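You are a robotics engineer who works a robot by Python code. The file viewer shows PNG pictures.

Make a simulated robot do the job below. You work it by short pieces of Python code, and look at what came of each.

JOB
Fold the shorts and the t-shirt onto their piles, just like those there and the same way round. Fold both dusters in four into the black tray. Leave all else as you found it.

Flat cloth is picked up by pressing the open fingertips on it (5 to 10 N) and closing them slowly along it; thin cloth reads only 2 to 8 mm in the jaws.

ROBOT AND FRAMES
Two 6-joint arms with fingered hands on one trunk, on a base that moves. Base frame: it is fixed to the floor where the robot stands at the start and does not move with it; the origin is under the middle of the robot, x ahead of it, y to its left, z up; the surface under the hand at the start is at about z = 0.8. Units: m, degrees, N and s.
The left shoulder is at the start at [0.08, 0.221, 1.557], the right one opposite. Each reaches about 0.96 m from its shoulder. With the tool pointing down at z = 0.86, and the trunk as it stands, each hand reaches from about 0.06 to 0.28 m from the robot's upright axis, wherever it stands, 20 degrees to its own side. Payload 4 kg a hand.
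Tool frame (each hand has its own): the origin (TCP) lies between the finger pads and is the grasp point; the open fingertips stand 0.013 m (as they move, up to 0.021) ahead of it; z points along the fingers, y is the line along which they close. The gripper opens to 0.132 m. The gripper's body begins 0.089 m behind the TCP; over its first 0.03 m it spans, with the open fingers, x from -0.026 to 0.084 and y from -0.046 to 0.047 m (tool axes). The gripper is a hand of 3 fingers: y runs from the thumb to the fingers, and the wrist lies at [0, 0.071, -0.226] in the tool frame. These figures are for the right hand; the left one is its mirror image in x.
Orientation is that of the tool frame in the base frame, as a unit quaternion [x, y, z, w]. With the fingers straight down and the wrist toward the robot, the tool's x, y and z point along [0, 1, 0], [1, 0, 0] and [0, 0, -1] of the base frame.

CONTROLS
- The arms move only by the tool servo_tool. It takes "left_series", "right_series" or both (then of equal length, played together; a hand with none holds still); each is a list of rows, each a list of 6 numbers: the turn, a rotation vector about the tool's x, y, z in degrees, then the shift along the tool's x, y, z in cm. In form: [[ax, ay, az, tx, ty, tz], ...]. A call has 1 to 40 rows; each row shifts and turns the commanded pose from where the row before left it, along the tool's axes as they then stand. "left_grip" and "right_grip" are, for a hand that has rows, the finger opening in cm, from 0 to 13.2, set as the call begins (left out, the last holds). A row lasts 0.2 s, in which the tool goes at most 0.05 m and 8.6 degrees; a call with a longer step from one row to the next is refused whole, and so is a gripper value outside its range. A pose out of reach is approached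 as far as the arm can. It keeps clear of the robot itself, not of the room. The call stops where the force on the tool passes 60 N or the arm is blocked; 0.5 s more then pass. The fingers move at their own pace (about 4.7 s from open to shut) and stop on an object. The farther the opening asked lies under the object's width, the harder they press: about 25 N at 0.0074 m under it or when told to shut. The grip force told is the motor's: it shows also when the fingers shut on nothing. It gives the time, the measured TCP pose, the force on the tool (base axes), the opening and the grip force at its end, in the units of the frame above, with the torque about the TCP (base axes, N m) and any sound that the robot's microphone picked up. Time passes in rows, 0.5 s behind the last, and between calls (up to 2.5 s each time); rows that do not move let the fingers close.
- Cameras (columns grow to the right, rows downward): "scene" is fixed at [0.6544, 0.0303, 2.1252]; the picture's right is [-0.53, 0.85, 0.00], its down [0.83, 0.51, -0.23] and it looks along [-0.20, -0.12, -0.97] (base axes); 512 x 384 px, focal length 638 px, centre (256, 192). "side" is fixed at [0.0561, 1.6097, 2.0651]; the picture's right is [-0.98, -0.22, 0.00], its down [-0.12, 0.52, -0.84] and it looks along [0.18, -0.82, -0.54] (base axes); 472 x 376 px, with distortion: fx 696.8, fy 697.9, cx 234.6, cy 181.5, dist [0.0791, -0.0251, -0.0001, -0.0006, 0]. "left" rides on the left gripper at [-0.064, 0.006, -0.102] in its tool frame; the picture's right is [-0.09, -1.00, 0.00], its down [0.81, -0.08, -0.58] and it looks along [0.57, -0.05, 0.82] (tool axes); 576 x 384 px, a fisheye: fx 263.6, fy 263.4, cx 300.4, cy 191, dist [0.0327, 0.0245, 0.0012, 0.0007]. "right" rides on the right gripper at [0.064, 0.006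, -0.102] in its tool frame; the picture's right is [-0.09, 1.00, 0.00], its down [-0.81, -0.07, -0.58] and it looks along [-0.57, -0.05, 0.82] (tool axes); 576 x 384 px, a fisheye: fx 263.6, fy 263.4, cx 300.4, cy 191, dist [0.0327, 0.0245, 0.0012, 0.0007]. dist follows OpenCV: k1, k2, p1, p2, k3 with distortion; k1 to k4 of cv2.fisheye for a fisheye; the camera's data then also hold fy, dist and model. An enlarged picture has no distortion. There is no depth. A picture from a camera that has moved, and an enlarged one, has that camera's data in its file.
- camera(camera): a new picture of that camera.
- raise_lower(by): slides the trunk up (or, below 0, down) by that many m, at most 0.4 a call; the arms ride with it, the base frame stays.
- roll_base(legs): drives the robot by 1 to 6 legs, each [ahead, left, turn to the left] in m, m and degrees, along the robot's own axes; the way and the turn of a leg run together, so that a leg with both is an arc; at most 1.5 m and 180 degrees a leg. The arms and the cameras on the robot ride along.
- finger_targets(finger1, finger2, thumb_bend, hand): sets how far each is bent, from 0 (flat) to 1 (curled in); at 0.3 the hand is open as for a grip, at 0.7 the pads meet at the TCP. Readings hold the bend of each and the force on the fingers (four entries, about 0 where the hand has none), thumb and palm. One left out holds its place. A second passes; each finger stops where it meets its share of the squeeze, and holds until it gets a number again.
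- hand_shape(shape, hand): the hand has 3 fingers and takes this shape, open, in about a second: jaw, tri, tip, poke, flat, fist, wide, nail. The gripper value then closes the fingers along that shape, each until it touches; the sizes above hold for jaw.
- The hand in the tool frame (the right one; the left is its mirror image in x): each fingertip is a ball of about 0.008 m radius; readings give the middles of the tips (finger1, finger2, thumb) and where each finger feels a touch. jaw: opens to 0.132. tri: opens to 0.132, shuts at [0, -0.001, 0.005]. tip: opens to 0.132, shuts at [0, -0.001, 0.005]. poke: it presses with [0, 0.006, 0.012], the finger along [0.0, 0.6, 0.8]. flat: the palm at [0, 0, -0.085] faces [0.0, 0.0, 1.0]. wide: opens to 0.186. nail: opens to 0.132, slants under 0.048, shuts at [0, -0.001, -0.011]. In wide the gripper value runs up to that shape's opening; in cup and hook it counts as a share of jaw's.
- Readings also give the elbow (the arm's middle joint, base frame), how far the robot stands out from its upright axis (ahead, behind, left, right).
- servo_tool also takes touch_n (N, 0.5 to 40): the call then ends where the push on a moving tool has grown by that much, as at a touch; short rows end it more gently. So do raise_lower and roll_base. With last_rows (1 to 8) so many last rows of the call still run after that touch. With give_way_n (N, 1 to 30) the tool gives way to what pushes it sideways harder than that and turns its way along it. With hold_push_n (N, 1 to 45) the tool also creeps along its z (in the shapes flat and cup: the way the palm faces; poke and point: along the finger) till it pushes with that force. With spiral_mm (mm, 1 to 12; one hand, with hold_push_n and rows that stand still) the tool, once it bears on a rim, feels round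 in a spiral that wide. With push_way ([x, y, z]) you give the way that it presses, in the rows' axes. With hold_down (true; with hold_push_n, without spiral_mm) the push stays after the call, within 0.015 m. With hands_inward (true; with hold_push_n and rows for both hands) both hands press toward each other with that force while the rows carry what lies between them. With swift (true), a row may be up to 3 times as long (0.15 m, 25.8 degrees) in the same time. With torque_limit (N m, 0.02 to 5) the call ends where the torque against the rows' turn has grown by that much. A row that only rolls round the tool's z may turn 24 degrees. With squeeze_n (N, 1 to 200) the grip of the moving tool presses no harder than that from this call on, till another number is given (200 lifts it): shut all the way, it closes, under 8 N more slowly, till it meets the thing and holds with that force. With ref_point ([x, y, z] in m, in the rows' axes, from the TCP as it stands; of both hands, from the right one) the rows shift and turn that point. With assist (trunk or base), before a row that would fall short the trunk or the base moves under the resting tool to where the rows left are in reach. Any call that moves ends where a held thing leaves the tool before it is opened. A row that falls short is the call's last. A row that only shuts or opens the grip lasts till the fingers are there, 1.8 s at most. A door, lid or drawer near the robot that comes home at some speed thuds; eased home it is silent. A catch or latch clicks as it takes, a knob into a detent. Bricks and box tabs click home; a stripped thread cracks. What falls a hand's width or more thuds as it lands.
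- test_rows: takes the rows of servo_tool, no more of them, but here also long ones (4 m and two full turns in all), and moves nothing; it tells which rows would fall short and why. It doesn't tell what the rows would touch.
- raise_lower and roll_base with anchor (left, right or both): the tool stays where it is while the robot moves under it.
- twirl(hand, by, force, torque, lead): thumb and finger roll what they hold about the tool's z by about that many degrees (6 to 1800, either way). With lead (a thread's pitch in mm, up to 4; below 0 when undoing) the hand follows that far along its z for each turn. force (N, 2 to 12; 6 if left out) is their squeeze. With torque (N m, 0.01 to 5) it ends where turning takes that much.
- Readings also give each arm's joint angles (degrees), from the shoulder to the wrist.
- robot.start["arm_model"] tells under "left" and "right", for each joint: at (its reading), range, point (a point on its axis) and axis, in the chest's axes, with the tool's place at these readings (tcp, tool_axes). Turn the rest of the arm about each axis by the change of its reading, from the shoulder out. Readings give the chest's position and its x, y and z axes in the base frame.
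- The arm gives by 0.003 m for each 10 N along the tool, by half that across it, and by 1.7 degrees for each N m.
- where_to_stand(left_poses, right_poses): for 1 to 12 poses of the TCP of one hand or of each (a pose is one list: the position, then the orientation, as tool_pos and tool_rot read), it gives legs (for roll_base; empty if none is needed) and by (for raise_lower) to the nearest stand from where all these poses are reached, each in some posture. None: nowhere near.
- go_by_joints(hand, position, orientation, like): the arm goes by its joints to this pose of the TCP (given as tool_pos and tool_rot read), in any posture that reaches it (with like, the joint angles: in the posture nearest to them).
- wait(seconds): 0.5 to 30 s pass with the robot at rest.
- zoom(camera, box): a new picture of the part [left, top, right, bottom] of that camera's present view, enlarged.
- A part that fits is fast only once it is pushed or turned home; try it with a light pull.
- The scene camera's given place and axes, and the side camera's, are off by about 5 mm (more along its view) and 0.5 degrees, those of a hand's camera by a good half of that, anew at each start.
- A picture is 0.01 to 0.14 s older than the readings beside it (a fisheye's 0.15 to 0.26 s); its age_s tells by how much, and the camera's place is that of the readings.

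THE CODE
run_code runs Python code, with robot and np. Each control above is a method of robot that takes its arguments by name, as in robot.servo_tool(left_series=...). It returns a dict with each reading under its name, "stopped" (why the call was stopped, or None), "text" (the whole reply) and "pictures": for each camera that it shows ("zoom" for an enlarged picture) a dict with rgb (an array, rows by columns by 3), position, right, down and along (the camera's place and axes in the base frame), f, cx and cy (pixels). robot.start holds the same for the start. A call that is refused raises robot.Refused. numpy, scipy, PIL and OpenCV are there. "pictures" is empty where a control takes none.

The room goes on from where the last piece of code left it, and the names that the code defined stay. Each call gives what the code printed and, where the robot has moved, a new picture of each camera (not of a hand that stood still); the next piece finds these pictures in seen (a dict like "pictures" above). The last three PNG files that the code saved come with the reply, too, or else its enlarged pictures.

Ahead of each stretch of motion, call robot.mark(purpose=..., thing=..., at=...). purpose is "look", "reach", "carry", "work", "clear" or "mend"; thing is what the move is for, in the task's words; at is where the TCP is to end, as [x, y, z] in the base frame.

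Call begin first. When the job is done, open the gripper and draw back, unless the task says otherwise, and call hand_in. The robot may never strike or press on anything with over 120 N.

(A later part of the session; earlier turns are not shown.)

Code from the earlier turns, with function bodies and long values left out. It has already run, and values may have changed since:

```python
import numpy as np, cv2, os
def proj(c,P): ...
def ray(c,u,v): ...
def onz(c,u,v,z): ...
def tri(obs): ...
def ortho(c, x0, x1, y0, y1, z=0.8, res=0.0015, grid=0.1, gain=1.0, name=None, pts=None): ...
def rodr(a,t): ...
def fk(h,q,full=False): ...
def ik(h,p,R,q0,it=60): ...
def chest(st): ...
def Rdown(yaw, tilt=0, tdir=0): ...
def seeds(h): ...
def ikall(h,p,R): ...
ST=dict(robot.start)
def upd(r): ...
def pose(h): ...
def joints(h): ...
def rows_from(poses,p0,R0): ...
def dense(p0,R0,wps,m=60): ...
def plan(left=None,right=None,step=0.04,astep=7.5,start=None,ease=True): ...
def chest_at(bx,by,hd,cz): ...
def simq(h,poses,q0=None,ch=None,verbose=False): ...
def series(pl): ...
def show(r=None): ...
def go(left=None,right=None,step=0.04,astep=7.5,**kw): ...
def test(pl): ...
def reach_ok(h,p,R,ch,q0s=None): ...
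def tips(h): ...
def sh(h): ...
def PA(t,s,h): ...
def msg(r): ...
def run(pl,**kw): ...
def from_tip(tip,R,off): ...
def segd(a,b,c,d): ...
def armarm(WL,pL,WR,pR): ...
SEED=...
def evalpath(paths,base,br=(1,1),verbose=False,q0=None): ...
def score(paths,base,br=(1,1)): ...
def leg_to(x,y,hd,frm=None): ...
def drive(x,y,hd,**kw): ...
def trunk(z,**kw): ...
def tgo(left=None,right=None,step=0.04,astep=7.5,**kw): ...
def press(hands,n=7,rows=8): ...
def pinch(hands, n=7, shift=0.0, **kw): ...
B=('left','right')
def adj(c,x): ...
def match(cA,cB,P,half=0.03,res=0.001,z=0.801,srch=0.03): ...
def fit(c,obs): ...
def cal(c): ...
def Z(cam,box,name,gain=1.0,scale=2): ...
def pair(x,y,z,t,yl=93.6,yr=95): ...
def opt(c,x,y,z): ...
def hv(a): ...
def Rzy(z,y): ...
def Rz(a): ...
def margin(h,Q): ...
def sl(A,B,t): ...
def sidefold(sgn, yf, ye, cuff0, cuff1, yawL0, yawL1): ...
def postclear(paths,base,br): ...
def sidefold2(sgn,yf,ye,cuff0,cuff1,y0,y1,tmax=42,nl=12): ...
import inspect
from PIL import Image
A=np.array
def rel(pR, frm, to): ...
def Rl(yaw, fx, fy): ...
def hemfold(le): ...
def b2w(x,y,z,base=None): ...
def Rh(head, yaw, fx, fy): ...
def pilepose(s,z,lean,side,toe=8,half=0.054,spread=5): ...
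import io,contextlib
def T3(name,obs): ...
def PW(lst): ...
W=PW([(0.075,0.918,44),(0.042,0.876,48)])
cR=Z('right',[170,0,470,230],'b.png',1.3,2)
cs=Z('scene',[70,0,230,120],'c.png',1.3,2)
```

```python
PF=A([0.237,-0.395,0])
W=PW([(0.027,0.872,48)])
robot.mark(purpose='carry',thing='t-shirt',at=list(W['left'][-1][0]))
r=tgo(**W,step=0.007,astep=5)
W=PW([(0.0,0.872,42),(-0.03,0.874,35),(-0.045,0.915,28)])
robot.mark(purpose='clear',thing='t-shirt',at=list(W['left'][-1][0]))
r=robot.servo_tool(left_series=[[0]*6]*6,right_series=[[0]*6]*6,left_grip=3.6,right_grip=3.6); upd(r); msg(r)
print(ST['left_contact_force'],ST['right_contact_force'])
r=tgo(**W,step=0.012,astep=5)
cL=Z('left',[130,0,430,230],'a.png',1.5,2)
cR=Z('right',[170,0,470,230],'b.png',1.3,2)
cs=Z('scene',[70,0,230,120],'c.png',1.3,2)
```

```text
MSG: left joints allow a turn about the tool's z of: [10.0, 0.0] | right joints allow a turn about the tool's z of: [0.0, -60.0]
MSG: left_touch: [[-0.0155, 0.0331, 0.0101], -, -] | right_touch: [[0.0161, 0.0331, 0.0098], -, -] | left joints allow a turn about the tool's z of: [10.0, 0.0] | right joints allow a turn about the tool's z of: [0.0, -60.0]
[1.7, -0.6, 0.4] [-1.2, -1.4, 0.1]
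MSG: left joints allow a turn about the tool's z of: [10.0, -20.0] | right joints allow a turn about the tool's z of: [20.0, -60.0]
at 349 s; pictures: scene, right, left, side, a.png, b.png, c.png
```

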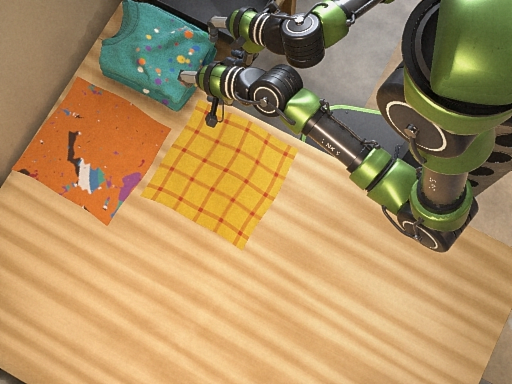

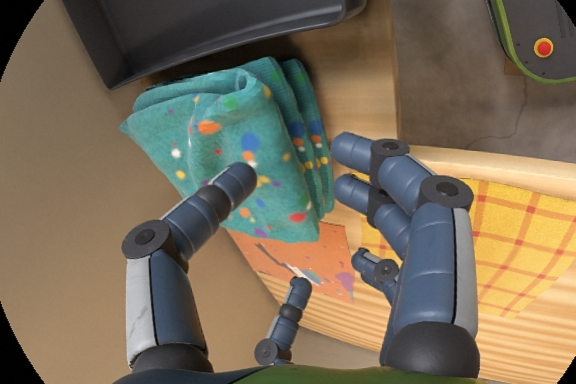

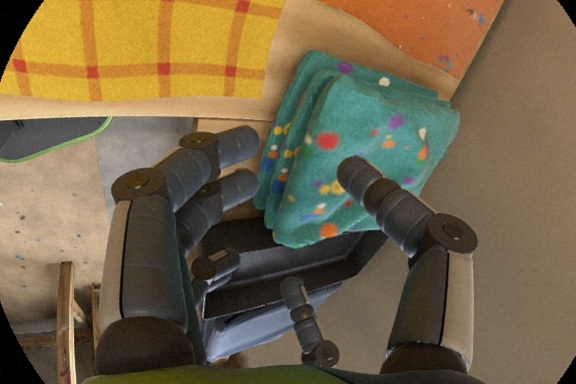

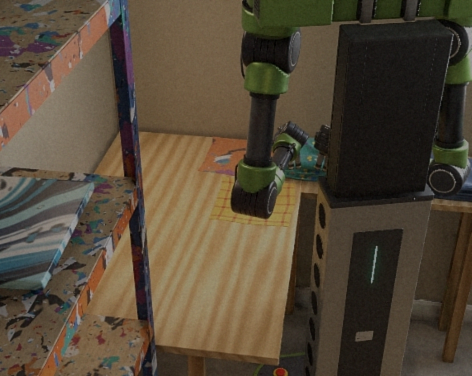

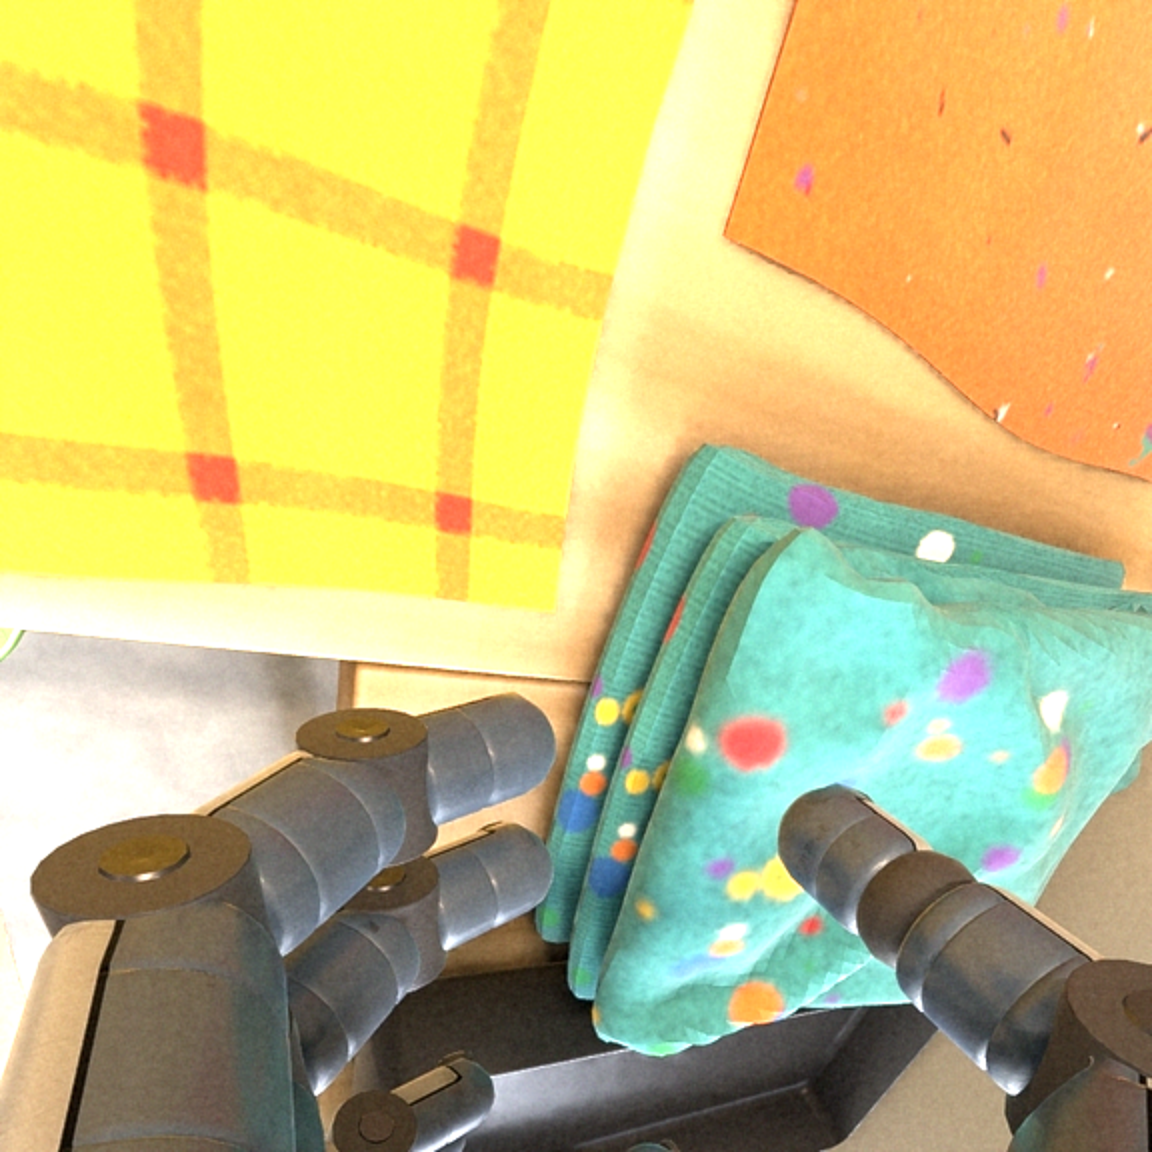

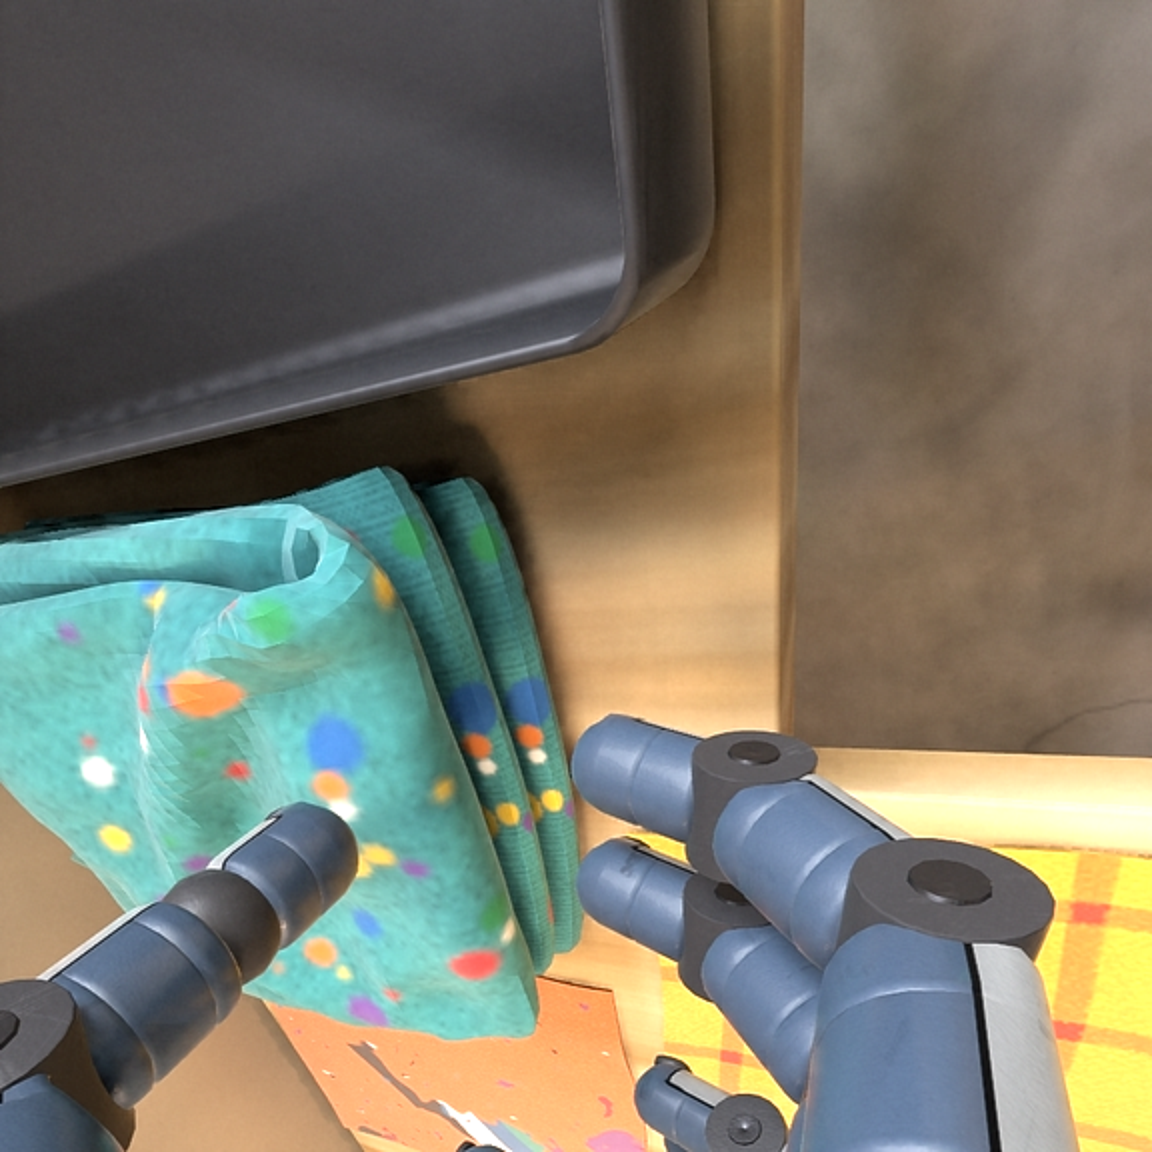

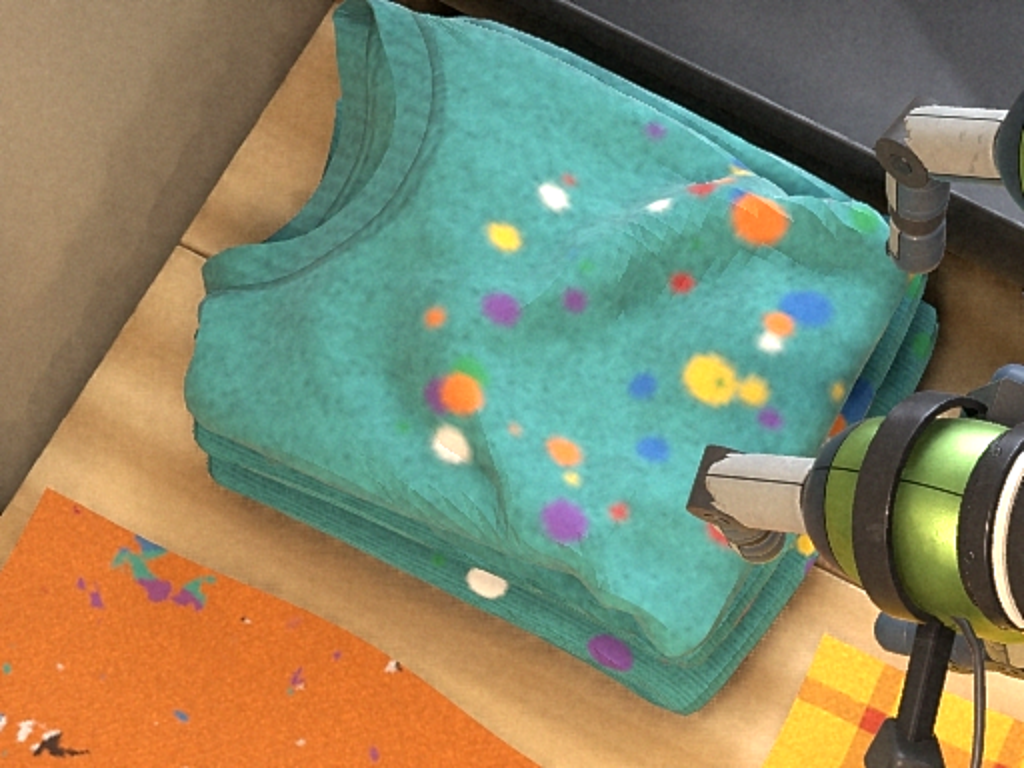

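```python
T3('orange hump',[(cs,760,218),(cR,200,693),(cL,755,1003)])
T3('red',[(cs,682,283),(cR,237,770),(cL,810,925)])
T3('blue',[(cs,805,308),(cR,335,745)])
T3('yellow small',[(cs,504,236),(cR,115,838)])
T3('white2',[(cs,553,196),(cR,98,770)])
T3('purple L',[(cs,564,520),(cR,367,1008),(cL,965,675)])
T3('big red',[(cR,476,963),(cL,752,742)])
T3('orange2',[(cs,564,452),(cR,321,951),(cL,938,747)])
T3('green corner',[(cs,866,218),(cR,266,617)])
T3('purple -x',[(cs,655,131),(cR,68,633)])
T3('white dot',[(cs,451,444),(cL,1053,710)])
ortho(cs,0.10,0.38,-0.66,-0.34,z=0.865,res=0.0004,grid=0.05,gain=1.1,name='c.png')
```

```text
orange hump [ 0.181 -0.448  0.876] [0.0029 0.0045 0.0041]
red [ 0.2109 -0.4602  0.8681] [0.0021 0.0038 0.0034]
blue [ 0.1968 -0.4182  0.8735] [0.002 0.002]
yellow small [ 0.2317 -0.5117  0.887 ] [0.0006 0.0006]
white2 [ 0.2093 -0.508   0.8815] [0.0006 0.0006]
purple L [ 0.3051 -0.4449  0.875 ] [0.0026 0.0037 0.0035]
big red [ 0.2767 -0.4008  0.8654] [0.0031 0.0031]
orange2 [ 0.2834 -0.4591  0.8712] [0.002  0.0035 0.0033]
green corner [ 0.1614 -0.4154  0.8815] [0.0021 0.0021]
purple -x [ 0.1693 -0.4944  0.8753] [0.0007 0.0007]
white dot [ 0.3016 -0.4908  0.8726] [0.0023 0.0023]
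at 349 s; pictures: c.png
```

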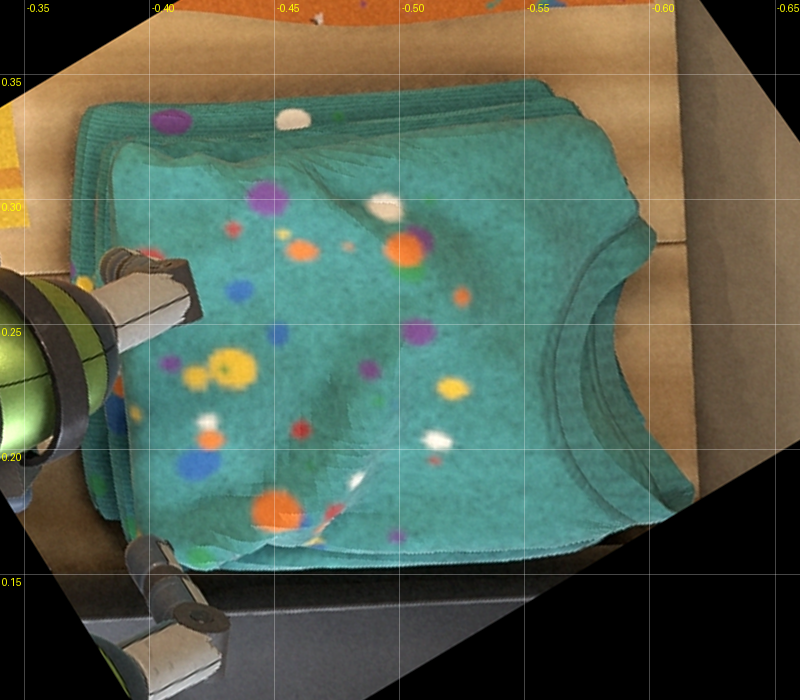

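```python
cs=Z('scene',[0,60,300,285],'a.png',1.0,2)
ortho(cs,0.22,0.68,-0.68,-0.06,z=0.801,res=0.0005,grid=0.05,gain=1.0,name='a.png')
r=robot.camera(camera='right'); cRf=r['pictures']['right']
ortho(cRf,-0.10,0.22,-0.70,-0.30,z=0.85,res=0.0005,grid=0.05,gain=1.5,name='b.png')
```

```text
at 349 s; pictures: a.png, b.png
```

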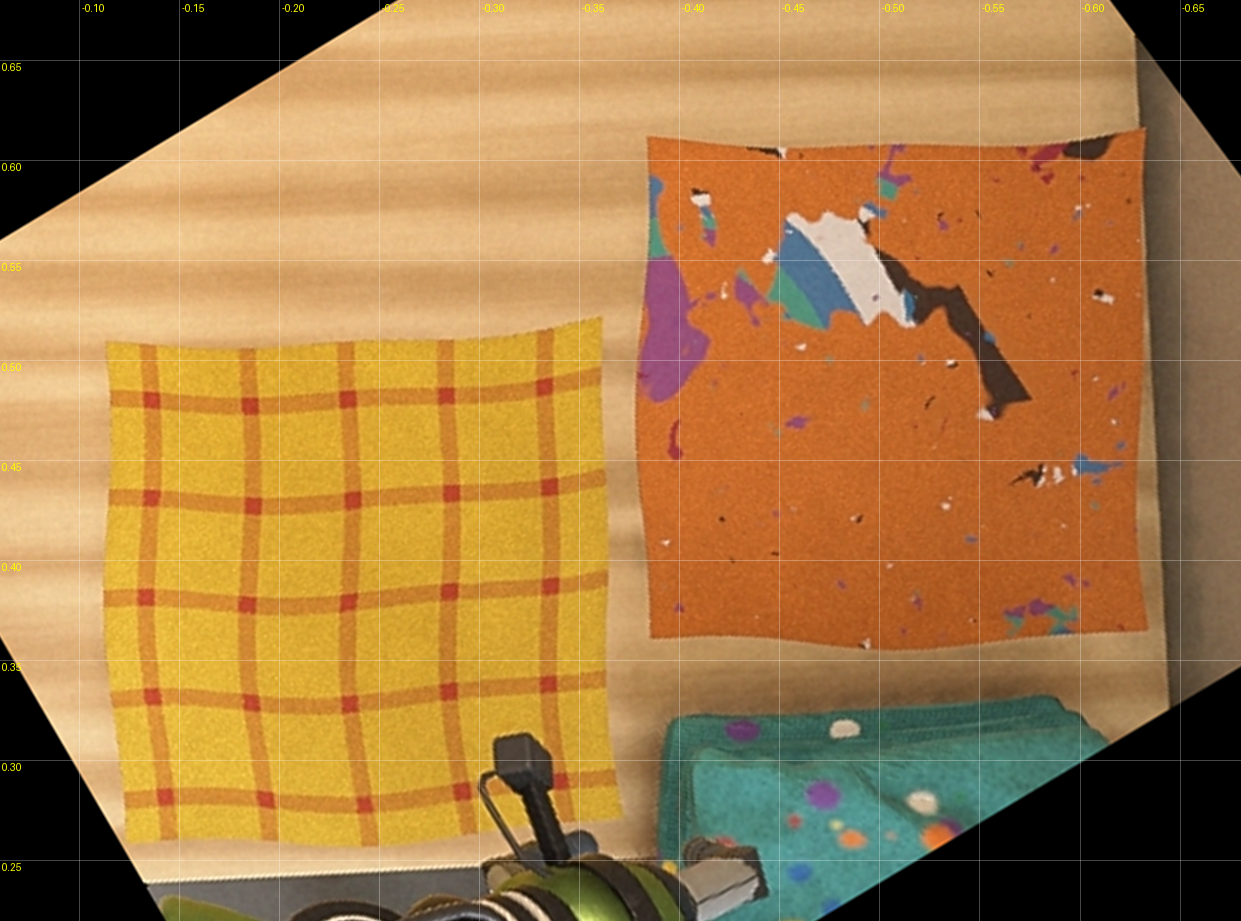

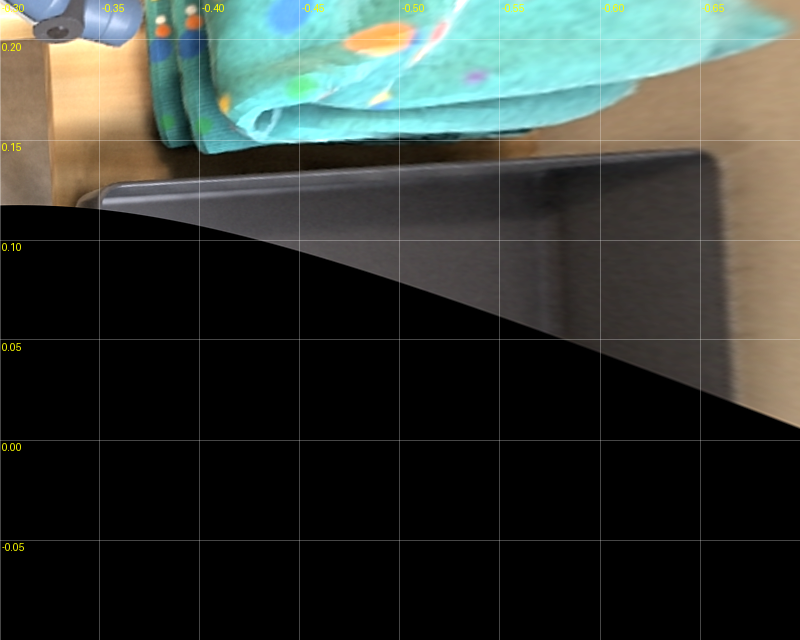

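```python
def Ry(y,z,x,lean,yaw=90): return (A([x,y,z]),Rh(-90,yaw+90,lean,0))
def first(xc,ym,dirn,half=0.085):
    if dirn<0: seq=[(ym,0.815,0),(ym,0.95,-5),(ym-0.03,0.905,-12),(ym-0.075,0.865,-22),(ym-0.11,0.832,-28),(ym-0.135,0.835,-20)]
    else: seq=[(ym,0.815,0),(ym,0.95,10),(ym+0.03,0.905,20),(ym+0.075,0.865,30),(ym+0.11,0.832,38),(ym+0.14,0.835,28)]
    return {'left':[Ry(y,z,xc+half,l) for y,z,l in seq],'right':[Ry(y,z,xc-half,l) for y,z,l in seq]}
TH=-86.5
def tray(s,z,lean,yaw): return (A([0.052,-0.36,z])+hv(TH)*s,Rh(TH,yaw,lean,0))
def second(p):
    return [(A([p[0],p[1],0.816]),Rdown(0,0,0)),(A([p[0]-0.03,p[1],0.96]),Rdown(-15,15,-70)),(A([0.22,-0.48,1.04]),Rdown(-55,30,-90)),tray(0.265,0.99,36,0),tray(0.265,0.92,34,0),tray(0.21,0.865,36,0),tray(0.17,0.835,40,0),tray(0.03,0.865,32,0)]
def summ(o): return {h:(round(float(v[0]),4),round(float(v[1]),1),v[2],round(float(v[3]),1)) for h,v in o[0].items()},round(float(o[1]),3)
for base in [(0.069,0.065,-68.7,1.45),(0.09,0.03,-62,1.45),(0.09,0.03,-62,1.52),(0.07,0.0,-70,1.5)]:
    print(base)
    print('  Y1',summ(evalpath(first(0.383,-0.241,-1),base,(1,1))))
    print('  O1',summ(evalpath(first(0.4815,-0.507,1),base,(1,1))))
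    for nm,p in (('Y2',(0.383,-0.30)),('O2',(0.4815,-0.445))):
        S=second(p); park=[rel((A([0.40,-0.25,1.05]),Rdown(150,10,0)),(0,0,0),base[:3])]*len(S)
        print('  '+nm,summ(evalpath({'left':S,'right':park},base,(1,1))))
```

```text
(0.069, 0.065, -68.7, 1.45)
  Y1 ({'left': (0.0002, 11.8, 6, 58.4), 'right': (0.0002, 13.9, 5, 78.6)}, 0.141)
  O1 ({'left': (0.0001, 26.0, 6, 41.2), 'right': (0.0186, 20.0, 3, 50.5)}, 0.125)
  Y2 ({'left': (1.0804, 0.0, 3, 72.0), 'right': (0.0, 1.9, 3, 83.3)}, 0.122)
  O2 ({'left': (1.0804, 0.0, 3, 72.0), 'right': (0.0, 1.9, 3, 83.3)}, 0.122)
(0.09, 0.03, -62, 1.45)
  Y1 ({'left': (0.0001, 9.9, 6, 57.1), 'right': (0.0001, 9.1, 5, 83.1)}, 0.145)
  O1 ({'left': (0.0, 23.9, 6, 40.4), 'right': (0.0002, 34.8, 5, 61.3)}, 0.128)
  Y2 ({'left': (1.0812, 0.0, 3, 71.9), 'right': (0.0, 1.9, 3, 83.3)}, 0.065)
  O2 ({'left': (1.0812, 0.0, 3, 71.9), 'right': (0.0, 1.9, 3, 83.3)}, 0.065)
(0.09, 0.03, -62, 1.52)
  Y1 ({'left': (0.0001, 10.9, 6, 46.7), 'right': (0.0002, 18.7, 5, 71.4)}, 0.147)
  O1 ({'left': (0.7601, 0.0, 3, 18.7), 'right': (1.1348, 0.0, 2, 45.3)}, 0.157)
  Y2 ({'left': (0.0479, 3.7, 5, 62.0), 'right': (0.0, 7.6, 2, 69.7)}, 0.043)
  O2 ({'left': (0.0479, 3.7, 5, 62.0), 'right': (0.0, 7.6, 2, 69.7)}, 0.043)
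(0.07, 0.0, -70, 1.5)
  Y1 ({'left': (0.0001, 9.6, 2, 54.3), 'right': (0.0002, 15.8, 5, 74.0)}, 0.128)
  O1 ({'left': (0.0, 25.2, 2, 41.7), 'right': (1.0854, 0.0, 2, 50.6)}, 0.124)
  Y2 ({'left': (0.0198, 0.0, 5, 77.0), 'right': (0.0, 8.0, 3, 73.3)}, 0.116)
  O2 ({'left': (0.0198, 0.0, 5, 77.0), 'right': (0.0, 8.0, 3, 73.3)}, 0.116)
at 349 s; pictures: none, as the robot has not moved
```

```python
def densify(W,n=4):
    out=[W[0]]
    for a,b in zip(W[:-1],W[1:]):
        for t in np.linspace(0,1,n+1)[1:]: out.append((a[0]*(1-t)+b[0]*t,sl(a[1],b[1],t)))
    return out
def sim1(h,W,base,q0,n=4,every=True):
    ch=chest_at(*base); D=densify(W,n)
    buf=io.StringIO()
    with contextlib.redirect_stdout(buf): simq(h,D,q0,ch,True)
    L=buf.getvalue().splitlines()
    print('\n'.join(L[::n]))
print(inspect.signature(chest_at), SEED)
base=(0.09,0.03,-62,1.45)
sim1('left',second((0.383,-0.30)),base,[0,0,90,40,-90,80])
print()
sim1('left',second((0.4815,-0.445))[:3],base,[0,0,90,40,-90,80])
print(robot.start['arm_model']['left'])
```

```text
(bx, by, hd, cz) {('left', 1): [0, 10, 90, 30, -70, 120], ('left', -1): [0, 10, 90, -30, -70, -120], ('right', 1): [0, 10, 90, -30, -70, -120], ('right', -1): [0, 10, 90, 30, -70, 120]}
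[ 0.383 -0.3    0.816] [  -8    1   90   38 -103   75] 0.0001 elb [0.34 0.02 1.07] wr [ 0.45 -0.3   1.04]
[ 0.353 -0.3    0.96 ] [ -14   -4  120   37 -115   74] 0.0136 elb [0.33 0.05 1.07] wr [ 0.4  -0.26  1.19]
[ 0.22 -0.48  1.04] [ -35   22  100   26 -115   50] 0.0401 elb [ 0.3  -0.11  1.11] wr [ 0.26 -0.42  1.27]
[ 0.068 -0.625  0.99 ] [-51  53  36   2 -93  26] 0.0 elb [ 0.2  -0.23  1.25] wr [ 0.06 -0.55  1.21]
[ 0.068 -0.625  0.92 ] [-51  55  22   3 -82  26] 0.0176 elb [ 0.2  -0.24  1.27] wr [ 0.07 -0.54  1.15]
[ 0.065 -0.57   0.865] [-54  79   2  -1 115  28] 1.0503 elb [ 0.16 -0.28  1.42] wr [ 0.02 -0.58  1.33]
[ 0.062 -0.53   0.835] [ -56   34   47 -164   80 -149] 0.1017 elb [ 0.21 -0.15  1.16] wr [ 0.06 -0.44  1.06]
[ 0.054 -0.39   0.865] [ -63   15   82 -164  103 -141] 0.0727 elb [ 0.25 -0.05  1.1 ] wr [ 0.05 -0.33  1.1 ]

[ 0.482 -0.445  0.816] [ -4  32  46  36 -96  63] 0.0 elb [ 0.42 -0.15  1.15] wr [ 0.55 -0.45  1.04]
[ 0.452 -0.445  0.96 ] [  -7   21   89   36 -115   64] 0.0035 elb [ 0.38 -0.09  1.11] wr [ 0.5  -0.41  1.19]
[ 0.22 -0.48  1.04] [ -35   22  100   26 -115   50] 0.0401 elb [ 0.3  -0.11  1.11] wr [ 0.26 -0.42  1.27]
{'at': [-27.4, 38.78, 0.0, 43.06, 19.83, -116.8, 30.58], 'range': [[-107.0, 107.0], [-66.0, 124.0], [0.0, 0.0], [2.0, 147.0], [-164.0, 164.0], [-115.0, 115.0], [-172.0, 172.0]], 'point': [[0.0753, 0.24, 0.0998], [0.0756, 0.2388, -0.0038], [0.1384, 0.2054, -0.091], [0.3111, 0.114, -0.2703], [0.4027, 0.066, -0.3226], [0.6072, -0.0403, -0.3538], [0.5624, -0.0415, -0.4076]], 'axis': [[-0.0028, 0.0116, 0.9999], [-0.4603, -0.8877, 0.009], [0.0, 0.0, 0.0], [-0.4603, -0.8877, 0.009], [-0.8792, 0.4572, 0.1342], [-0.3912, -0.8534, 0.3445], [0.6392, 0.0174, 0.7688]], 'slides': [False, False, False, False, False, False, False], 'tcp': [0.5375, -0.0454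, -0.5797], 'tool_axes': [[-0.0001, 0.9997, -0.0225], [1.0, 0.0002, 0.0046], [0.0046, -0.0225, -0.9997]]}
at 349 s; pictures: none, as the robot has not moved
```

```python
def secondR(p,yaw0):
    return [(A([p[0],p[1],0.87]),Rdown(yaw0,8,-15)),(A([p[0],p[1],0.816]),Rdown(yaw0,0,0)),(A([p[0],p[1],0.88]),Rdown(yaw0+3,10,-15)),(A([p[0]-0.01,p[1],0.96]),Rdown(yaw0+25,18,-15)),(A([0.25,-0.40,1.04]),Rdown(65,22,-50)),tray(0.265,0.99,30,180),tray(0.265,0.92,30,180),tray(0.21,0.865,36,180),tray(0.165,0.828,42,180),tray(0.13,0.83,30,180)]
def nearR(): return [tray(0.02,0.99,5,180),tray(0.015,0.92,0,180),tray(0.07,0.865,-15,180),tray(0.12,0.83,-30,180),tray(0.15,0.83,-20,180)]
for base in [(0.09,0.0,-62,1.48),(0.09,0.02,-58,1.50)]:
    print(base)
    sim1('right',secondR((0.40,-0.29),10),base,[0,30,50,-20,-95,-30])
    print()
    sim1('right',nearR(),base,[0,0,100,-20,-70,-150])
    print('  Y1',summ(evalpath(first(0.383,-0.241,-1),base,(1,1))))
    print('  O1',summ(evalpath(first(0.4815,-0.507,1),base,(1,1))))
```

```text
(0.09, 0.0, -62, 1.48)
[ 0.4  -0.29  0.87] [ -51   22   68  -16 -115  -23] 0.0251 elb [ 0.1  -0.21  1.14] wr [ 0.44 -0.27  1.1 ]
[ 0.4   -0.29   0.816] [ -51   32   40  -14 -110  -21] 0.0001 elb [ 0.16 -0.22  1.18] wr [ 0.47 -0.28  1.04]
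[ 0.4  -0.29  0.88] [ -52   20   72  -18 -115  -26] 0.0251 elb [ 0.09 -0.2   1.14] wr [ 0.43 -0.26  1.11]
[ 0.39 -0.29  0.96] [ -55   12   96  -32 -115  -50] 0.0225 elb [ 0.04 -0.19  1.12] wr [ 0.38 -0.23  1.19]
[ 0.25 -0.4   1.04] [ -43   -7  126  -52 -100  -95] 0.0001 elb [-0.07 -0.17  1.1 ] wr [ 0.23 -0.27  1.24]
[ 0.068 -0.625  0.99 ] [   4  -12  116  -31  -40 -147] 0.0 elb [-0.08 -0.14  1.1 ] wr [ 0.06 -0.45  1.15]
[ 0.068 -0.625  0.92 ] [   4  -12  104  -41  -30 -135] 0.0 elb [-0.08 -0.14  1.1 ] wr [ 0.06 -0.45  1.08]
[ 0.065 -0.57   0.865] [ -2 -19  98 -82 -26 -92] 0.0 elb [-0.11 -0.1   1.11] wr [ 0.05 -0.38  1.01]
[ 0.062 -0.525  0.828] [ -10  -23   90 -109  -37  -61] 0.0 elb [-0.14 -0.09  1.12] wr [ 0.05 -0.32  0.95]
[ 0.06 -0.49  0.83] [-11 -26  99 -79 -34 -89] 0.0 elb [-0.15 -0.07  1.13] wr [ 0.05 -0.32  0.99]

[ 0.053 -0.38   0.99 ] [ -17  -33  140  -29  -72 -139] 0.0 elb [-0.19 -0.05  1.14] wr [ 0.05 -0.29  1.21]
[ 0.053 -0.375  0.92 ] [ -14  -33  129  -26  -66 -138] 0.0 elb [-0.18 -0.05  1.14] wr [ 0.05 -0.3   1.15]
[ 0.056 -0.43   0.865] [   1  -16  112  -10  -72 -156] 0.0 elb [-0.1  -0.11  1.11] wr [ 0.06 -0.42  1.1 ]
[ 0.059 -0.48   0.83 ] [   8    0   89   -3  -80 -163] 0.0 elb [-0.05 -0.21  1.1 ] wr [ 0.06 -0.53  1.06]
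[ 0.061 -0.51   0.83 ] [   8   -2   92   -6  -71 -162] 0.0 elb [-0.06 -0.2   1.1 ] wr [ 0.06 -0.52  1.07]
  Y1 ({'left': (0.0002, 10.9, 2, 53.5), 'right': (0.0001, 10.6, 5, 79.9)}, 0.14)
  O1 ({'left': (0.0, 25.4, 2, 40.8), 'right': (0.0002, 33.0, 5, 59.5)}, 0.123)
(0.09, 0.02, -58, 1.5)
[ 0.4  -0.29  0.87] [ -46   20   66  -16 -115  -24] 0.0051 elb [ 0.11 -0.2   1.16] wr [ 0.44 -0.27  1.1 ]
[ 0.4   -0.29   0.816] [ -46   32   37  -15 -106  -21] 0.0001 elb [ 0.17 -0.21  1.2 ] wr [ 0.47 -0.28  1.04]
[ 0.4  -0.29  0.88] [ -46   18   71  -18 -115  -27] 0.0051 elb [ 0.1  -0.2   1.15] wr [ 0.43 -0.26  1.11]
[ 0.39 -0.29  0.96] [ -49    9   96  -32 -115  -50] 0.0024 elb [ 0.04 -0.18  1.13] wr [ 0.38 -0.23  1.19]
[ 0.25 -0.4   1.04] [-37  -9 125 -51 -96 -93] 0.0001 elb [-0.08 -0.16  1.12] wr [ 0.23 -0.27  1.24]
[ 0.068 -0.625  0.99 ] [  11  -11  112  -30  -35 -149] 0.0 elb [-0.07 -0.13  1.12] wr [ 0.06 -0.45  1.15]
[ 0.068 -0.625  0.92 ] [  11  -11  100  -41  -26 -135] 0.0 elb [-0.07 -0.13  1.12] wr [ 0.06 -0.45  1.08]
[ 0.065 -0.57   0.865] [  5 -18  93 -89 -22 -85] 0.0 elb [-0.09 -0.09  1.13] wr [ 0.05 -0.38  1.01]
[ 0.062 -0.525  0.828] [  -2  -21   85 -118  -34  -53] 0.0 elb [-0.11 -0.08  1.14] wr [ 0.05 -0.32  0.95]
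[ 0.06 -0.49  0.83] [ -3 -25  95 -85 -29 -84] 0.0 elb [-0.13 -0.06  1.14] wr [ 0.05 -0.32  0.99]

[ 0.053 -0.38   0.99 ] [  -7  -34  137  -27  -67 -142] 0.0 elb [-0.17 -0.03  1.17] wr [ 0.05 -0.29  1.21]
[ 0.053 -0.375  0.92 ] [  -5  -33  126  -24  -61 -141] 0.0 elb [-0.16 -0.03  1.16] wr [ 0.05 -0.3   1.15]
[ 0.056 -0.43   0.865] [   9  -16  108   -9  -69 -159] 0.0 elb [-0.08 -0.11  1.13] wr [ 0.06 -0.42  1.1 ]
[ 0.059 -0.48   0.83 ] [  14    1   84   -3  -76 -165] 0.0 elb [-0.04 -0.21  1.12] wr [ 0.06 -0.53  1.06]
[ 0.061 -0.51   0.83 ] [  14    0   87   -5  -67 -164] 0.0 elb [-0.04 -0.2   1.12] wr [ 0.06 -0.52  1.07]
  Y1 ({'left': (0.0001, 10.7, 6, 49.7), 'right': (0.0001, 14.1, 5, 76.2)}, 0.146)
  O1 ({'left': (0.0047, 13.3, 3, 26.7), 'right': (0.0, 34.8, 5, 55.4)}, 0.133)
at 349 s; pictures: none, as the robot has not moved
```

```python
def strip_pose(c,ang,t,z,lean,side,half=0.085,toe=0):
    # t: distance along the drape direction (ang-90) from the strip's centre
    sg=1 if side=='left' else -1
    return (A([c[0],c[1],z])+hv(ang-90)*t+hv(ang)*sg*half,Rh(ang-90,180+toe,lean,0))
def fold1(xc,ym,c,ang,half=0.085):
    out={}
    for h in B:
        W=[strip_pose((xc,ym),0,0,0.87,0,h,half),strip_pose((xc,ym),0,0,0.815,0,h,half),strip_pose((xc,ym),0,0,0.90,0,h,half)]
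        W+=[strip_pose(c,ang,t,z,l,h,half) for t,z,l in [(-0.075,0.95,0),(-0.06,0.915,-5),(-0.025,0.885,-14),(0.015,0.855,-24),(0.048,0.826,-30),(0.07,0.823,-18),(0.07,0.87,-10)]]
        out[h]=densify(W,2)
    return out
def sec(c,ang):
    return densify([(A([c[0],c[1],0.865]),Rdown(ang,12,-10)),(A([c[0],c[1],0.83]),Rdown(ang,1,-10)),(A([c[0],c[1],0.815]),Rdown(ang,0,0)),(A([c[0],c[1],0.88]),Rdown(ang+3,15,-10)),(A([c[0]-0.005,c[1],0.96]),Rdown(ang+25,24,-10)),(A([0.25,-0.40,1.04]),Rdown(65,24,-50))],2)
for base in [(0.09,-0.005,-61,1.49),(0.085,0.0,-65,1.49),(0.08,-0.01,-68,1.50),(0.075,-0.02,-70,1.51)]:
    for c,ang in [((0.395,-0.25),12),((0.405,-0.25),15)]:
        park=[(A([0.62,-0.10,1.0]),Rdown(110,10,-30))]*11
        print(base,c,ang)
        print('   Y1',summ(evalpath(fold1(0.383,-0.241,c,ang),base,(1,1))))
        print('   O1',summ(evalpath(fold1(0.4815,-0.507,c,ang),base,(1,1))))
        print('   2 ',summ(evalpath({'left':park,'right':sec(c,ang)},base,(1,1),False,None)))
```

```text
(0.09, -0.005, -61, 1.49) (0.395, -0.25) 12
   Y1 ({'left': (0.0001, -2.2, 2, 52.1), 'right': (0.0001, 13.7, 5, 74.2)}, 0.139)
   O1 ({'left': (0.0001, -2.2, 2, 39.7), 'right': (0.0001, 13.7, 5, 58.8)}, 0.142)
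   2  ({'left': (0.0, 10.9, 2, 80.2), 'right': (0.0082, 0.0, 5, 97.9)}, 0.212)
(0.09, -0.005, -61, 1.49) (0.405, -0.25) 15
   Y1 ({'left': (0.0001, -2.4, 2, 52.1), 'right': (0.0001, 16.3, 5, 72.7)}, 0.139)
   O1 ({'left': (0.0001, -2.4, 2, 39.7), 'right': (0.0001, 16.3, 5, 58.8)}, 0.145)
   2  ({'left': (0.0, 10.9, 2, 80.2), 'right': (0.0002, 0.1, 5, 97.9)}, 0.203)
(0.085, 0.0, -65, 1.49) (0.395, -0.25) 12
   Y1 ({'left': (0.0, -3.2, 2, 52.9), 'right': (0.0001, 15.7, 5, 72.9)}, 0.135)
   O1 ({'left': (0.0001, -3.2, 2, 41.3), 'right': (0.0001, 15.7, 5, 54.7)}, 0.136)
   2  ({'left': (0.0002, 11.1, 2, 81.7), 'right': (0.0002, 0.3, 5, 96.6)}, 0.206)
(0.085, 0.0, -65, 1.49) (0.405, -0.25) 15
   Y1 ({'left': (0.0001, -3.3, 2, 52.9), 'right': (0.0001, 18.2, 5, 71.2)}, 0.135)
   O1 ({'left': (0.0001, -3.3, 2, 41.3), 'right': (0.0002, 18.2, 5, 54.7)}, 0.139)
   2  ({'left': (0.0002, 11.1, 2, 81.7), 'right': (0.0002, 1.8, 5, 96.6)}, 0.202)
(0.08, -0.01, -68, 1.5) (0.395, -0.25) 12
   Y1 ({'left': (0.0001, -5.1, 2, 53.2), 'right': (0.0, 17.1, 5, 70.7)}, 0.122)
   O1 ({'left': (0.0002, -5.0, 2, 42.1), 'right': (0.0024, 11.2, 3, 47.6)}, 0.122)
   2  ({'left': (0.0, 11.0, 2, 83.5), 'right': (0.005, 2.4, 5, 96.1)}, 0.187)
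(0.08, -0.01, -68, 1.5) (0.405, -0.25) 15
   Y1 ({'left': (0.0001, -5.1, 2, 53.2), 'right': (0.0, 19.6, 5, 68.9)}, 0.126)
   O1 ({'left': (0.0002, -5.1, 2, 42.1), 'right': (0.0024, 11.2, 3, 47.6)}, 0.126)
   2  ({'left': (0.0, 11.0, 2, 83.5), 'right': (0.0137, 3.9, 5, 96.1)}, 0.185)
(0.075, -0.02, -70, 1.51) (0.395, -0.25) 12
   Y1 ({'left': (0.0001, -5.9, 2, 53.8), 'right': (0.0, 18.3, 5, 68.7)}, 0.107)
   O1 ({'left': (0.0002, -5.9, 2, 42.2), 'right': (0.0191, 18.3, 5, 50.5)}, 0.107)
   2  ({'left': (0.0, 11.4, 2, 84.9), 'right': (1.223, 0.0, 2, 70.1)}, 0.184)
(0.075, -0.02, -70, 1.51) (0.405, -0.25) 15
   Y1 ({'left': (0.0001, -5.9, 2, 53.8), 'right': (0.0, 20.8, 5, 66.7)}, 0.111)
   O1 ({'left': (0.0002, -5.9, 2, 42.2), 'right': (0.0191, 20.0, 3, 50.5)}, 0.111)
   2  ({'left': (0.0, 11.4, 2, 84.9), 'right': (1.2258, 0.0, 2, 73.8)}, 0.182)
at 349 s; pictures: none, as the robot has not moved
```

```python
def FY(x,y,z,lean,toe=0): return (A([x,y,z]),Rl(180+toe,lean,0))
seqY=[(0.383,0,0.87,0),(0.383,0,0.815,0),(0.39,0,0.90,5),(0.48,0.01,0.95,12),(0.475,0.015,0.915,16),(0.445,0.015,0.885,24),(0.41,0.015,0.855,34),(0.378,0.015,0.828,42),(0.35,0.015,0.826,25),(0.35,0.015,0.88,15)]
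Y1={'left':densify([FY(x,-0.156+dy,z,l) for x,dy,z,l in seqY],2),'right':densify([FY(x,-0.326+dy,z,l) for x,dy,z,l in seqY],2)}
c=(0.43,-0.226)
Y2=densify([(A([c[0],c[1],0.87]),Rdown(90,10,20)),(A([c[0],c[1],0.815]),Rdown(90,0,0)),(A([c[0],c[1],0.89]),Rdown(92,8,20)),(A([c[0],c[1],0.97]),Rdown(110,12,20))],2)
for base in [(-0.03,-0.16,-8,1.45),(-0.04,-0.15,-10,1.45),(-0.05,-0.14,-15,1.45)]:
    print(base,summ(evalpath(Y1,base,(-1,1))))
    print('   ',summ(evalpath({'left':[FY(0.42,0.02,0.98,10)]*len(Y2),'right':Y2},base,(-1,1))))
def OY(y,z,x,lean): return (A([x,y,z]),Rh(-90,180,lean,0))
seqO=[(-0.507,0.87,0),(-0.507,0.815,0),(-0.51,0.90,5),(-0.57,0.95,12),(-0.565,0.915,16),(-0.535,0.885,24),(-0.50,0.855,34),(-0.468,0.828,42),(-0.44,0.826,25),(-0.44,0.88,15)]
O1={'left':densify([OY(y,z,0.567,l) for y,z,l in seqO],2),'right':densify([OY(y,z,0.40,l) for y,z,l in seqO],2)}
c=(0.483,-0.52)
O2=densify([(A([c[0],c[1],0.87]),Rdown(0,8,-70)),(A([c[0],c[1],0.815]),Rdown(0,0,0)),(A([c[0],c[1],0.89]),Rdown(-2,8,-70)),(A([c[0]-0.02,c[1],0.98]),Rdown(-15,22,-75)),(A([0.25,-0.53,1.04]),Rdown(-55,36,-88)),tray(0.25,0.99,38,0),tray(0.265,0.92,36,0),tray(0.21,0.865,38,0),tray(0.165,0.83,42,0),tray(0.135,0.83,28,0),tray(0.135,0.90,28,0)],3)
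for base in [(0.09,-0.07,-62,1.45),(0.08,-0.05,-66,1.45),(0.08,-0.08,-68,1.45)]:
    print(base,'O1',summ(evalpath(O1,base,(1,1))))
    park=[rel((A([0.22,-0.48,1.08]),Rdown(120,10,-60)),(0,0,0),base[:3])]*len(O2)
    print('    O2',summ(evalpath({'left':O2,'right':park},base,(1,1))))
    N=densify(nearR(),2)
    print('    near',summ(evalpath({'left':[OY(-0.42,1.0,0.5,10)]*len(N),'right':N},base,(1,1))))
```

```text
(-0.03, -0.16, -8, 1.45) ({'left': (0.0001, 6.6, 2, 49.6), 'right': (0.0001, 2.2, 2, 21.8)}, 0.17)
    ({'left': (0.0061, 0.0, 6, 64.6), 'right': (0.0, 4.2, 5, 106.1)}, 0.181)
(-0.04, -0.15, -10, 1.45) ({'left': (0.0001, 7.6, 2, 50.1), 'right': (0.0001, 3.2, 6, 18.9)}, 0.17)
    ({'left': (0.0, 0.2, 6, 64.9), 'right': (0.0, 5.9, 5, 104.3)}, 0.181)
(-0.05, -0.14, -15, 1.45) ({'left': (0.0001, 6.9, 2, 51.0), 'right': (0.0002, 1.0, 6, 15.0)}, 0.17)
    ({'left': (0.0001, 0.3, 6, 64.5), 'right': (0.0001, 8.5, 5, 101.3)}, 0.181)
(0.09, -0.07, -62, 1.45) O1 ({'left': (0.0001, 25.4, 2, 41.8), 'right': (0.0001, 29.6, 5, 71.5)}, 0.121)
    O2 ({'left': (0.0342, 0.0, 5, 86.3), 'right': (0.0724, 0.0, 3, 83.5)}, 0.206)
    near ({'left': (0.0, 21.0, 6, 76.3), 'right': (0.0124, -10.6, 2, 73.8)}, 0.372)
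(0.08, -0.05, -66, 1.45) O1 ({'left': (0.0001, 26.7, 2, 42.3), 'right': (0.0002, 33.3, 5, 67.2)}, 0.12)
    O2 ({'left': (0.036, 0.0, 5, 86.4), 'right': (0.0724, 0.0, 3, 83.5)}, 0.232)
    near ({'left': (0.0001, 21.7, 6, 76.6), 'right': (0.0001, -3.9, 2, 75.8)}, 0.368)
(0.08, -0.08, -68, 1.45) O1 ({'left': (0.0001, 22.8, 2, 46.3), 'right': (0.0001, 31.1, 5, 69.3)}, 0.11)
    O2 ({'left': (0.0456, 0.0, 5, 88.2), 'right': (0.0724, 0.0, 3, 83.5)}, 0.229)
    near ({'left': (0.0, 19.4, 3, 78.2), 'right': (0.0002, -5.2, 2, 77.2)}, 0.345)
at 349 s; pictures: none, as the robot has not moved
```

```python
O2w=[(A([c[0],c[1],0.87]),Rdown(0,10,-70)),(A([c[0],c[1],0.815]),Rdown(0,0,0)),(A([c[0],c[1],0.89]),Rdown(-2,12,-70)),(A([c[0]-0.02,c[1],0.98]),Rdown(-15,30,-75)),(A([0.25,-0.53,1.03]),Rdown(-55,45,-88)),tray(0.25,0.99,44,0),tray(0.265,0.92,38,0),tray(0.21,0.865,38,0),tray(0.165,0.83,42,0),tray(0.135,0.83,28,0),tray(0.135,0.90,34,0)]
for base in [(0.08,-0.07,-66,1.50),(0.08,-0.07,-66,1.45)]:
    print(base,'O1',summ(evalpath(O1,base,(1,1))))
    sim1('left',O2w,base,[0,20,60,36,-96,63])
    sim1('right',nearR(),base,[0,0,100,-20,-70,-150])
```

```text
(0.08, -0.07, -66, 1.5) O1 ({'left': (0.0002, 26.7, 2, 40.9), 'right': (0.0169, 20.4, 3, 60.3)}, 0.12)
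[ 0.483 -0.52   0.87 ] [  4  17  70  36 -97  60] 0.0001 elb [ 0.38 -0.18  1.15] wr [ 0.54 -0.48  1.1 ]
[ 0.483 -0.52   0.815] [  3  29  42  35 -92  57] 0.0001 elb [ 0.41 -0.24  1.19] wr [ 0.55 -0.52  1.04]
[ 0.483 -0.52   0.89 ] [   4   16   76   36 -100   60] 0.0 elb [ 0.38 -0.17  1.15] wr [ 0.54 -0.48  1.12]
[ 0.463 -0.52   0.98 ] [   3    6  101   36 -104   49] 0.0 elb [ 0.35 -0.12  1.13] wr [ 0.5  -0.42  1.19]
[ 0.25 -0.53  1.03] [ -29   -1  116   20 -102   38] 0.0 elb [ 0.31 -0.09  1.12] wr [ 0.28 -0.41  1.23]
[ 0.067 -0.61   0.99 ] [-53  22  81  -2 -99  32] 0.0001 elb [ 0.23 -0.21  1.16] wr [ 0.06 -0.5   1.2 ]
[ 0.068 -0.625  0.92 ] [-51  28  62   1 -91  31] 0.0 elb [ 0.22 -0.24  1.18] wr [ 0.06 -0.54  1.14]
[ 0.065 -0.57   0.865] [-54  20  63   1 -86  34] 0.0 elb [ 0.23 -0.2   1.16] wr [ 0.06 -0.49  1.09]
[ 0.062 -0.525  0.83 ] [-59  13  66  -1 -78  38] 0.0 elb [ 0.24 -0.16  1.14] wr [ 0.06 -0.43  1.05]
[ 0.06  -0.495  0.83 ] [-57  16  66   7 -91  36] 0.0 elb [ 0.24 -0.17  1.15] wr [ 0.06 -0.45  1.06]
[ 0.06  -0.495  0.9  ] [-59  11  83   4 -99  39] 0.0 elb [ 0.25 -0.14  1.14] wr [ 0.06 -0.43  1.13]
[ 0.053 -0.38   0.99 ] [ -43  -37  139  -40  -81 -117] 0.0 elb [-0.27 -0.16  1.18] wr [ 0.05 -0.29  1.21]
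[ 0.053 -0.375  0.92 ] [ -39  -36  128  -35  -72 -116] 0.0 elb [-0.26 -0.15  1.17] wr [ 0.05 -0.3   1.15]
[ 0.056 -0.43   0.865] [ -14  -22  112  -15  -70 -143] 0.0 elb [-0.15 -0.15  1.14] wr [ 0.06 -0.42  1.1 ]
[ 0.059 -0.48   0.83 ] [  -3   -6   93   -4  -77 -156] 0.0 elb [-0.09 -0.23  1.12] wr [ 0.06 -0.53  1.06]
[ 0.061 -0.51   0.83 ] [  -4   -8   95   -9  -69 -154] 0.0 elb [-0.1  -0.22  1.12] wr [ 0.06 -0.52  1.07]
(0.08, -0.07, -66, 1.45) O1 ({'left': (0.0001, 24.6, 2, 44.4), 'right': (0.0002, 31.3, 5, 69.3)}, 0.115)
[ 0.483 -0.52   0.87 ] [   4   16   80   37 -104   66] 0.0 elb [ 0.38 -0.18  1.1 ] wr [ 0.54 -0.48  1.1 ]
[ 0.483 -0.52   0.815] [   3   25   58   36 -101   64] 0.0 elb [ 0.4  -0.22  1.12] wr [ 0.55 -0.52  1.04]
[ 0.483 -0.52   0.89 ] [   4   15   84   37 -107   65] 0.0 elb [ 0.38 -0.17  1.1 ] wr [ 0.54 -0.48  1.12]
[ 0.463 -0.52   0.98 ] [   3    8  107   37 -111   54] 0.0 elb [ 0.35 -0.13  1.08] wr [ 0.5  -0.42  1.19]
[ 0.25 -0.53  1.03] [ -29    2  121   20 -110   41] 0.0 elb [ 0.31 -0.11  1.08] wr [ 0.28 -0.41  1.23]
[ 0.067 -0.61   0.99 ] [ -53   23   87   -2 -107   32] 0.0 elb [ 0.22 -0.21  1.12] wr [ 0.06 -0.5   1.2 ]
[ 0.068 -0.625  0.92 ] [ -51   27   71    1 -100   31] 0.0 elb [ 0.22 -0.24  1.13] wr [ 0.06 -0.54  1.14]
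[ 0.065 -0.57   0.865] [-54  19  74   1 -95  34] 0.0 elb [ 0.23 -0.19  1.11] wr [ 0.06 -0.49  1.09]
[ 0.062 -0.525  0.83 ] [-59  12  77  -1 -87  38] 0.0 elb [ 0.25 -0.15  1.09] wr [ 0.06 -0.43  1.05]
[ 0.06  -0.495  0.83 ] [ -57   15   76    7 -100   37] 0.0 elb [ 0.24 -0.16  1.1 ] wr [ 0.06 -0.45  1.06]
[ 0.06  -0.495  0.9  ] [ -59   12   91    4 -107   39] 0.0 elb [ 0.25 -0.15  1.09] wr [ 0.06 -0.43  1.13]
[ 0.053 -0.38   0.99 ] [ -43  -35  146  -39  -88 -123] 0.0 elb [-0.26 -0.16  1.12] wr [ 0.05 -0.29  1.21]
[ 0.053 -0.375  0.92 ] [ -39  -36  136  -34  -79 -121] 0.0 elb [-0.26 -0.15  1.12] wr [ 0.05 -0.3   1.15]
[ 0.056 -0.43   0.865] [ -14  -22  121  -14  -78 -145] 0.0 elb [-0.15 -0.15  1.09] wr [ 0.06 -0.42  1.1 ]
[ 0.059 -0.48   0.83 ] [  -3   -7  102   -4  -85 -157] 0.0 elb [-0.09 -0.22  1.07] wr [ 0.06 -0.53  1.06]
[ 0.061 -0.51   0.83 ] [  -4   -9  104   -8  -77 -155] 0.0 elb [-0.1  -0.22  1.07] wr [ 0.06 -0.52  1.07]
at 349 s; pictures: none, as the robot has not moved
```

```python
cd=Z('side',[240,190,472,376],'a.png',2.5,2)
cRf=robot.camera(camera='right')['pictures']['right']
Image.fromarray(cRf['rgb']).resize((1152,768),Image.LANCZOS).save('b.png')
s0=cal(robot.camera(camera='side')['pictures']['side'])
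for uv in [(291,313),(448,362),(440,320)]: print(uv,onz(s0,uv[0],uv[1],0.0).round(3))
```

```text
(291, 313) [ 0.284 -0.604  0.   ]
(448, 362) [-0.351 -0.464  0.   ]
(440, 320) [-0.33  -0.696  0.   ]
at 349 s; pictures: a.png, b.png
```

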